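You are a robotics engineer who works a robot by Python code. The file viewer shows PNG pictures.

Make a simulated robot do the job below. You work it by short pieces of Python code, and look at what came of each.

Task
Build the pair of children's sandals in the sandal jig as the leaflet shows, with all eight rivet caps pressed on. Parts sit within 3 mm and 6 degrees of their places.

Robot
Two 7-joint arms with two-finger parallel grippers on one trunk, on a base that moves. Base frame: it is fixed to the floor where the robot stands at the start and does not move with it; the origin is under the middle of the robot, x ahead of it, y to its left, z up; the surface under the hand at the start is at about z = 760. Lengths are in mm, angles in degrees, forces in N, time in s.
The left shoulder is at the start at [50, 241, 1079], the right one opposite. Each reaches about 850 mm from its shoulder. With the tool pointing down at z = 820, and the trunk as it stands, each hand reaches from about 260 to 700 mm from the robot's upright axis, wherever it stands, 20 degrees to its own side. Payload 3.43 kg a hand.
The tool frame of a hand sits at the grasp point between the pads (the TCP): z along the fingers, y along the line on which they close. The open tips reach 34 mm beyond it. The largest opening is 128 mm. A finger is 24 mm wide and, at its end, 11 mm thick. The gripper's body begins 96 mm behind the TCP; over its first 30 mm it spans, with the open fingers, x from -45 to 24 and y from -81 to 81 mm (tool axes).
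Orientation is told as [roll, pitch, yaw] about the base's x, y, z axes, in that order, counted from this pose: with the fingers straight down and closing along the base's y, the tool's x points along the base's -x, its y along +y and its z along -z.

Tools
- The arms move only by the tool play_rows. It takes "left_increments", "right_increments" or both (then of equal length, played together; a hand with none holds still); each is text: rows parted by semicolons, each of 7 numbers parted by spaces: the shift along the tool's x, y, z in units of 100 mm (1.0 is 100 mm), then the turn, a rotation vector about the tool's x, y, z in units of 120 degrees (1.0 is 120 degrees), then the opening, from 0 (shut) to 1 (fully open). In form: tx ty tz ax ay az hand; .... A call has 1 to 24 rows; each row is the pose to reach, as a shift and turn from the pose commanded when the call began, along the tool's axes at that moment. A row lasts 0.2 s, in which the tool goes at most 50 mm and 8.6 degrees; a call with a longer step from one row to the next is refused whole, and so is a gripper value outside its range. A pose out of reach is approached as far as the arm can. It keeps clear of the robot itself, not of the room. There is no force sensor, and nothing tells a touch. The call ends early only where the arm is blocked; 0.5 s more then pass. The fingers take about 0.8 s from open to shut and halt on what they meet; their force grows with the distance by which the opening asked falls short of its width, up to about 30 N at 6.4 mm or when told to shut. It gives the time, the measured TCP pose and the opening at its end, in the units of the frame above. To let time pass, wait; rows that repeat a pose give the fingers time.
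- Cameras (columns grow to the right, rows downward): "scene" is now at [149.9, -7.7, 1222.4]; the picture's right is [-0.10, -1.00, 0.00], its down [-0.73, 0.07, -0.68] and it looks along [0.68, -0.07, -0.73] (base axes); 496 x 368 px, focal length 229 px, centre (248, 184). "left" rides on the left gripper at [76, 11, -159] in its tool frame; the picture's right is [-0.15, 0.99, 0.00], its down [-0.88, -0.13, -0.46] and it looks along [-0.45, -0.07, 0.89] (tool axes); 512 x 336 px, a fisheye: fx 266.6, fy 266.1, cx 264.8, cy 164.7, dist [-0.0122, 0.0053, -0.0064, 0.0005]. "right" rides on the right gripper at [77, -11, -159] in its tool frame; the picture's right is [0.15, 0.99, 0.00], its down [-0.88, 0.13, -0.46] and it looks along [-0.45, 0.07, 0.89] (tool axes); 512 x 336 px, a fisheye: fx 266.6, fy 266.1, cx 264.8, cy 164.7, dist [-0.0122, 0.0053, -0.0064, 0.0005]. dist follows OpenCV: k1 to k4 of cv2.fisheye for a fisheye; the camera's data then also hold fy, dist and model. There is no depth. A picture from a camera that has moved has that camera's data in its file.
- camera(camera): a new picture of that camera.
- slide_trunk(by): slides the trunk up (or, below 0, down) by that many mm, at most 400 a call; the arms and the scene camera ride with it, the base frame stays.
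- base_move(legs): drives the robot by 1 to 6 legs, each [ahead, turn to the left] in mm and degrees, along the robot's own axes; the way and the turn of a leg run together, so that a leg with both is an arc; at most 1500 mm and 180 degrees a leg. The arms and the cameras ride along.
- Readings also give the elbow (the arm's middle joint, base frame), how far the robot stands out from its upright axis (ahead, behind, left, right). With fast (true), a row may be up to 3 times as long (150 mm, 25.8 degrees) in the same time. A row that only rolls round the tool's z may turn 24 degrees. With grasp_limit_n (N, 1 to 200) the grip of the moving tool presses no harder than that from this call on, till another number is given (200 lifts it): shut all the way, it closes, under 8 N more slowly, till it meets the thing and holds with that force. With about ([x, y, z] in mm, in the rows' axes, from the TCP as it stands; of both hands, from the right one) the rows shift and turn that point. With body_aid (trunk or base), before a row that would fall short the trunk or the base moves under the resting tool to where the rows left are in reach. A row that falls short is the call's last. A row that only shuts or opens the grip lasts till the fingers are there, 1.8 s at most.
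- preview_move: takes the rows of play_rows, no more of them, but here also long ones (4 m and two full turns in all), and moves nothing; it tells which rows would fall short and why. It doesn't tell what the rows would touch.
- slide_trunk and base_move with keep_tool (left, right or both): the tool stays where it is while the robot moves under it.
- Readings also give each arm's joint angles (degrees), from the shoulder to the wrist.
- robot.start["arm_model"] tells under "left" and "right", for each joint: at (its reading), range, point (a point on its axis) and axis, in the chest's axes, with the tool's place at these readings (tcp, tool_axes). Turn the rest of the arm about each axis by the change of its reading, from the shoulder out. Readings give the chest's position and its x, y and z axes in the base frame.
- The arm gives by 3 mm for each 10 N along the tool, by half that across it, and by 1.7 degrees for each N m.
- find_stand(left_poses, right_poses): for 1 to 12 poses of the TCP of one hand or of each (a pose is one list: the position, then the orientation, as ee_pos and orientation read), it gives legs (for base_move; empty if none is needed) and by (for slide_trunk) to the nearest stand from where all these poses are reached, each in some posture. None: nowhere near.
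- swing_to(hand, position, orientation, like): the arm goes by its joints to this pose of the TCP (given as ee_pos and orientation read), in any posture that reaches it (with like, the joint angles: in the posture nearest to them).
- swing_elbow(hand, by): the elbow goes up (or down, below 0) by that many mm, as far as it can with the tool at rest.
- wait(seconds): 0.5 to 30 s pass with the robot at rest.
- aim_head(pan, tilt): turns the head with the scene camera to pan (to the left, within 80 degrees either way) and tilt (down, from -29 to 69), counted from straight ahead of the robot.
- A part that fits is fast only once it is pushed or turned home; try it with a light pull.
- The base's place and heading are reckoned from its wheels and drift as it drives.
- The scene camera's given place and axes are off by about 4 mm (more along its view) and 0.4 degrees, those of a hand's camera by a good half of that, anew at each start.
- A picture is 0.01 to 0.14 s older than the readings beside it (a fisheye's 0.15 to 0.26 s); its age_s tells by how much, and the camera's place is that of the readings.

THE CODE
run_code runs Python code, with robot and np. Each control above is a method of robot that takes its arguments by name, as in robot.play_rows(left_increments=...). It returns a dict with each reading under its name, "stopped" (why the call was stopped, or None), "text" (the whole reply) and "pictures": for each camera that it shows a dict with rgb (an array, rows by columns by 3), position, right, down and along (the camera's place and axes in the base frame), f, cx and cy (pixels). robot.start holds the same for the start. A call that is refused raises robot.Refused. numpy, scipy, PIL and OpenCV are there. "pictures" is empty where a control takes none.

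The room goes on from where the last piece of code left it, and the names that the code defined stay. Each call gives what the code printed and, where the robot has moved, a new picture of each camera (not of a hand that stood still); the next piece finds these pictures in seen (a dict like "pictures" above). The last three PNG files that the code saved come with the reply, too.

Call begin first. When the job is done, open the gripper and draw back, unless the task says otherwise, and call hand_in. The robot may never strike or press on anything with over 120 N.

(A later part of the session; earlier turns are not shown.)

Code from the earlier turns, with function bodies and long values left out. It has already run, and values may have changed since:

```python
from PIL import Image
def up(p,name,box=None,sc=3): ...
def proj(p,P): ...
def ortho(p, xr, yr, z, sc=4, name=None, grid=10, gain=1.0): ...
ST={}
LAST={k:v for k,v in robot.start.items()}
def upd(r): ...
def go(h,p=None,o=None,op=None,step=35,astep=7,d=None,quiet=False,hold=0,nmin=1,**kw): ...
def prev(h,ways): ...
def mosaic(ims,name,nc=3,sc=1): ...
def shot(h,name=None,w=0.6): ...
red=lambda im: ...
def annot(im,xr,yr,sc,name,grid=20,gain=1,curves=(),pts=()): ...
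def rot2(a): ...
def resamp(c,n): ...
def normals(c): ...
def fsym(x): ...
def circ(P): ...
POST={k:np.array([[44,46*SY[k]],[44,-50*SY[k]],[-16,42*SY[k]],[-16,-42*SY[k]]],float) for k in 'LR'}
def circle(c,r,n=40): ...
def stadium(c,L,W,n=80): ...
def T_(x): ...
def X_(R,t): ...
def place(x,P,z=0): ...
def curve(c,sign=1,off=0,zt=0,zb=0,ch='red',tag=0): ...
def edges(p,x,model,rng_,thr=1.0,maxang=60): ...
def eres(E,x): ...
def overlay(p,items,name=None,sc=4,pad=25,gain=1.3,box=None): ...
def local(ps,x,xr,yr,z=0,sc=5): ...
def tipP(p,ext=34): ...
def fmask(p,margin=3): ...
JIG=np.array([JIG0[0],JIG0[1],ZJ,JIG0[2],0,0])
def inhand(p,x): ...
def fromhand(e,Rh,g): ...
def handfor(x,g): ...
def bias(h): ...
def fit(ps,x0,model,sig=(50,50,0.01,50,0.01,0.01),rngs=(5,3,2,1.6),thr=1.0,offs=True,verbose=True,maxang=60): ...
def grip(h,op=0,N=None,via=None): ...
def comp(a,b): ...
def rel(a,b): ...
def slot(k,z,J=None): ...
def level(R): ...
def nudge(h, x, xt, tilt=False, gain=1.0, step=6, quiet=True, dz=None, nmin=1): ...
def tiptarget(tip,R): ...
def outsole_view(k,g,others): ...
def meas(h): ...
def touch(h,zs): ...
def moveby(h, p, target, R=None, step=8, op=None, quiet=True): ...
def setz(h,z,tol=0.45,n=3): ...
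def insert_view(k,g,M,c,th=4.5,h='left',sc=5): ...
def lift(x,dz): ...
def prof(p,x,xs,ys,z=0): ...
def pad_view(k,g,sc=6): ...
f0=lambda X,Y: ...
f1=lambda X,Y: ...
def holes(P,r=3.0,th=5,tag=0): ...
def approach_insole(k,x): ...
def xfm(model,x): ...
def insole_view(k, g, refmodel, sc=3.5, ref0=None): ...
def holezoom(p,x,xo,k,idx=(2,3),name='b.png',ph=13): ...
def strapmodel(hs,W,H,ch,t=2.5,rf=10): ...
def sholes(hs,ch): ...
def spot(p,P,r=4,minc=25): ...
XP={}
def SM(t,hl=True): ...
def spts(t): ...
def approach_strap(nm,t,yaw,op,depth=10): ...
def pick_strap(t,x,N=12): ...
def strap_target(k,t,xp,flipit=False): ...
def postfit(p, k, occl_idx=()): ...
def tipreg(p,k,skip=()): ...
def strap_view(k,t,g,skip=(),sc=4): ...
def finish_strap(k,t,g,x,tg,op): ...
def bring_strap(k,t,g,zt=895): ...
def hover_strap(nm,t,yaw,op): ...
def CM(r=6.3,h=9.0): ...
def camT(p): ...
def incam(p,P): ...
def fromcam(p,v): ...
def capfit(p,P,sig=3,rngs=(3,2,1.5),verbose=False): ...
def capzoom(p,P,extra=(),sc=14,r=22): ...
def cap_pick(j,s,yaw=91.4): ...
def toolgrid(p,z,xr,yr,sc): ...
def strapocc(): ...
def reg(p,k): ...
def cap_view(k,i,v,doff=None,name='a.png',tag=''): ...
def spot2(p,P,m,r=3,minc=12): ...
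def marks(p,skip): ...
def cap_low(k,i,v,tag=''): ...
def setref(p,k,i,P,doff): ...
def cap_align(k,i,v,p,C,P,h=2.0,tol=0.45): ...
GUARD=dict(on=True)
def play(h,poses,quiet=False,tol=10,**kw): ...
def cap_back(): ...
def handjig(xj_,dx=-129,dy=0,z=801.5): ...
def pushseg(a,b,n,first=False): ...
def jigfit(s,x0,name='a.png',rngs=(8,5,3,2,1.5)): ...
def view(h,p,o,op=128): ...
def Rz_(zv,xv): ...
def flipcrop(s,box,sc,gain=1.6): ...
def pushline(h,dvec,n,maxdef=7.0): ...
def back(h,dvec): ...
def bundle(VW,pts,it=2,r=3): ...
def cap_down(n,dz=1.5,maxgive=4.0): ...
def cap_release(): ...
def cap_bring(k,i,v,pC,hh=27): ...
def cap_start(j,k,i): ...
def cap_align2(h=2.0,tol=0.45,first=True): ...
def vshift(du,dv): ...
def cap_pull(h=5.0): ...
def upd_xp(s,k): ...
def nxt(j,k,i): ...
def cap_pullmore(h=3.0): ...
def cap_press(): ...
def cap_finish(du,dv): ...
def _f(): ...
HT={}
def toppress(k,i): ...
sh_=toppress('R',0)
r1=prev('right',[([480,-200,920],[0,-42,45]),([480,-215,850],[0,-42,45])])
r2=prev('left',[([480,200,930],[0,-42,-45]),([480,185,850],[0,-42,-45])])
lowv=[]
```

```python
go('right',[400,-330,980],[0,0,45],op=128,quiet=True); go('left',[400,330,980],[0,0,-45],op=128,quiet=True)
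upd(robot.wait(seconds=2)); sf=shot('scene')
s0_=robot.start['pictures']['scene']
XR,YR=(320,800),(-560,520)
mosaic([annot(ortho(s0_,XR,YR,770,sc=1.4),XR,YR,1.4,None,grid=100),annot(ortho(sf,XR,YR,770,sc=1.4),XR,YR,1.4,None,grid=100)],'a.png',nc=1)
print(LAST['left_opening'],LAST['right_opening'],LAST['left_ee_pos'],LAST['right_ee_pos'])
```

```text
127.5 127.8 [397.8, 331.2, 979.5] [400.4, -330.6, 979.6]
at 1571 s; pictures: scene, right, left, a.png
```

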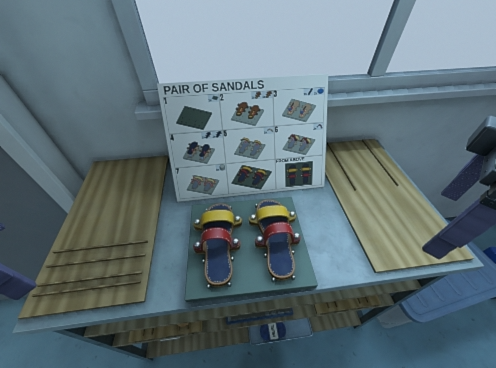

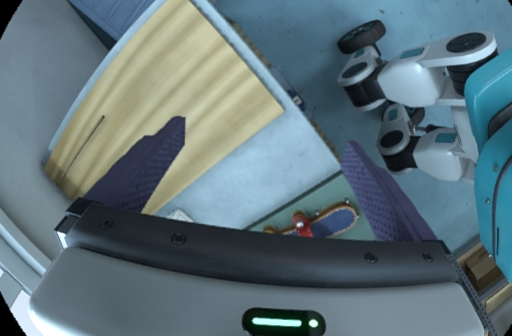

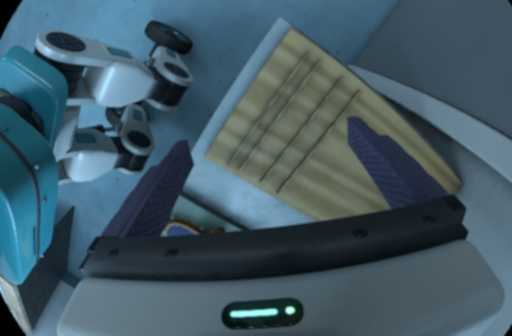

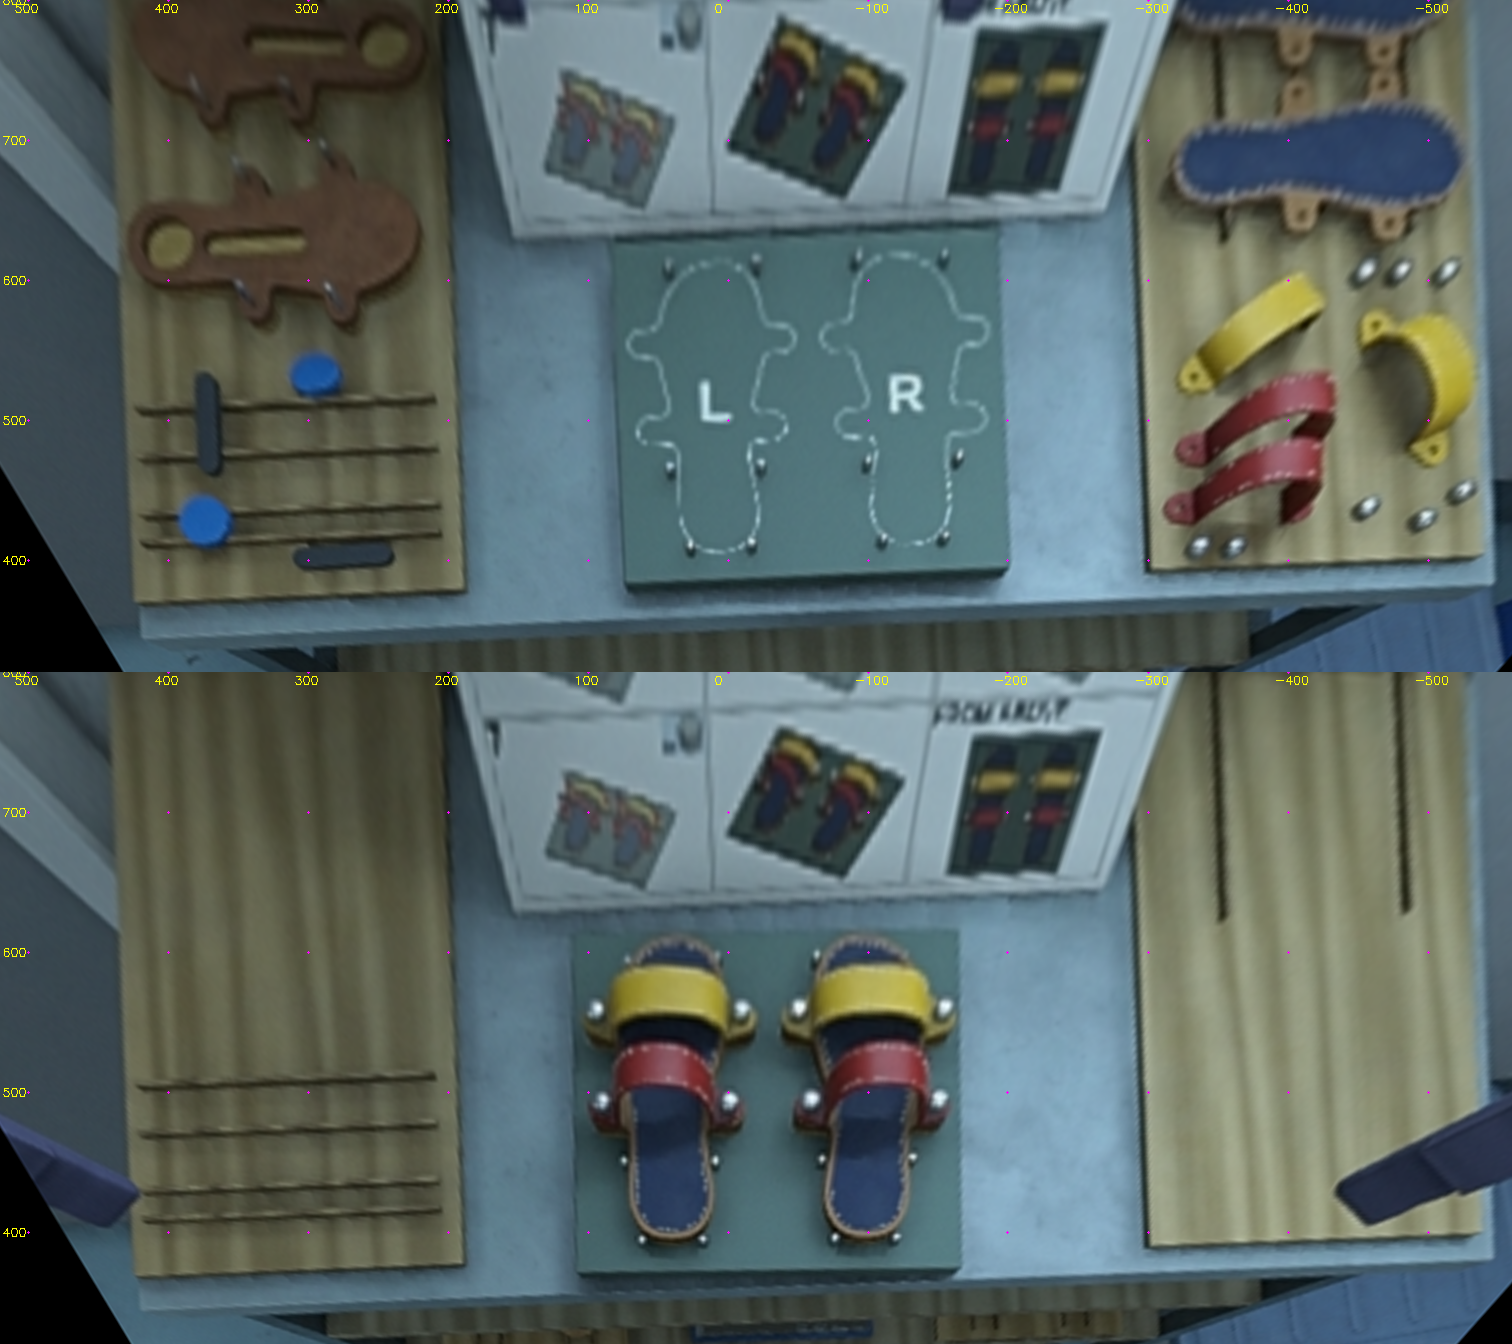

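Request:
hand_in()

```text
Handed in.
```

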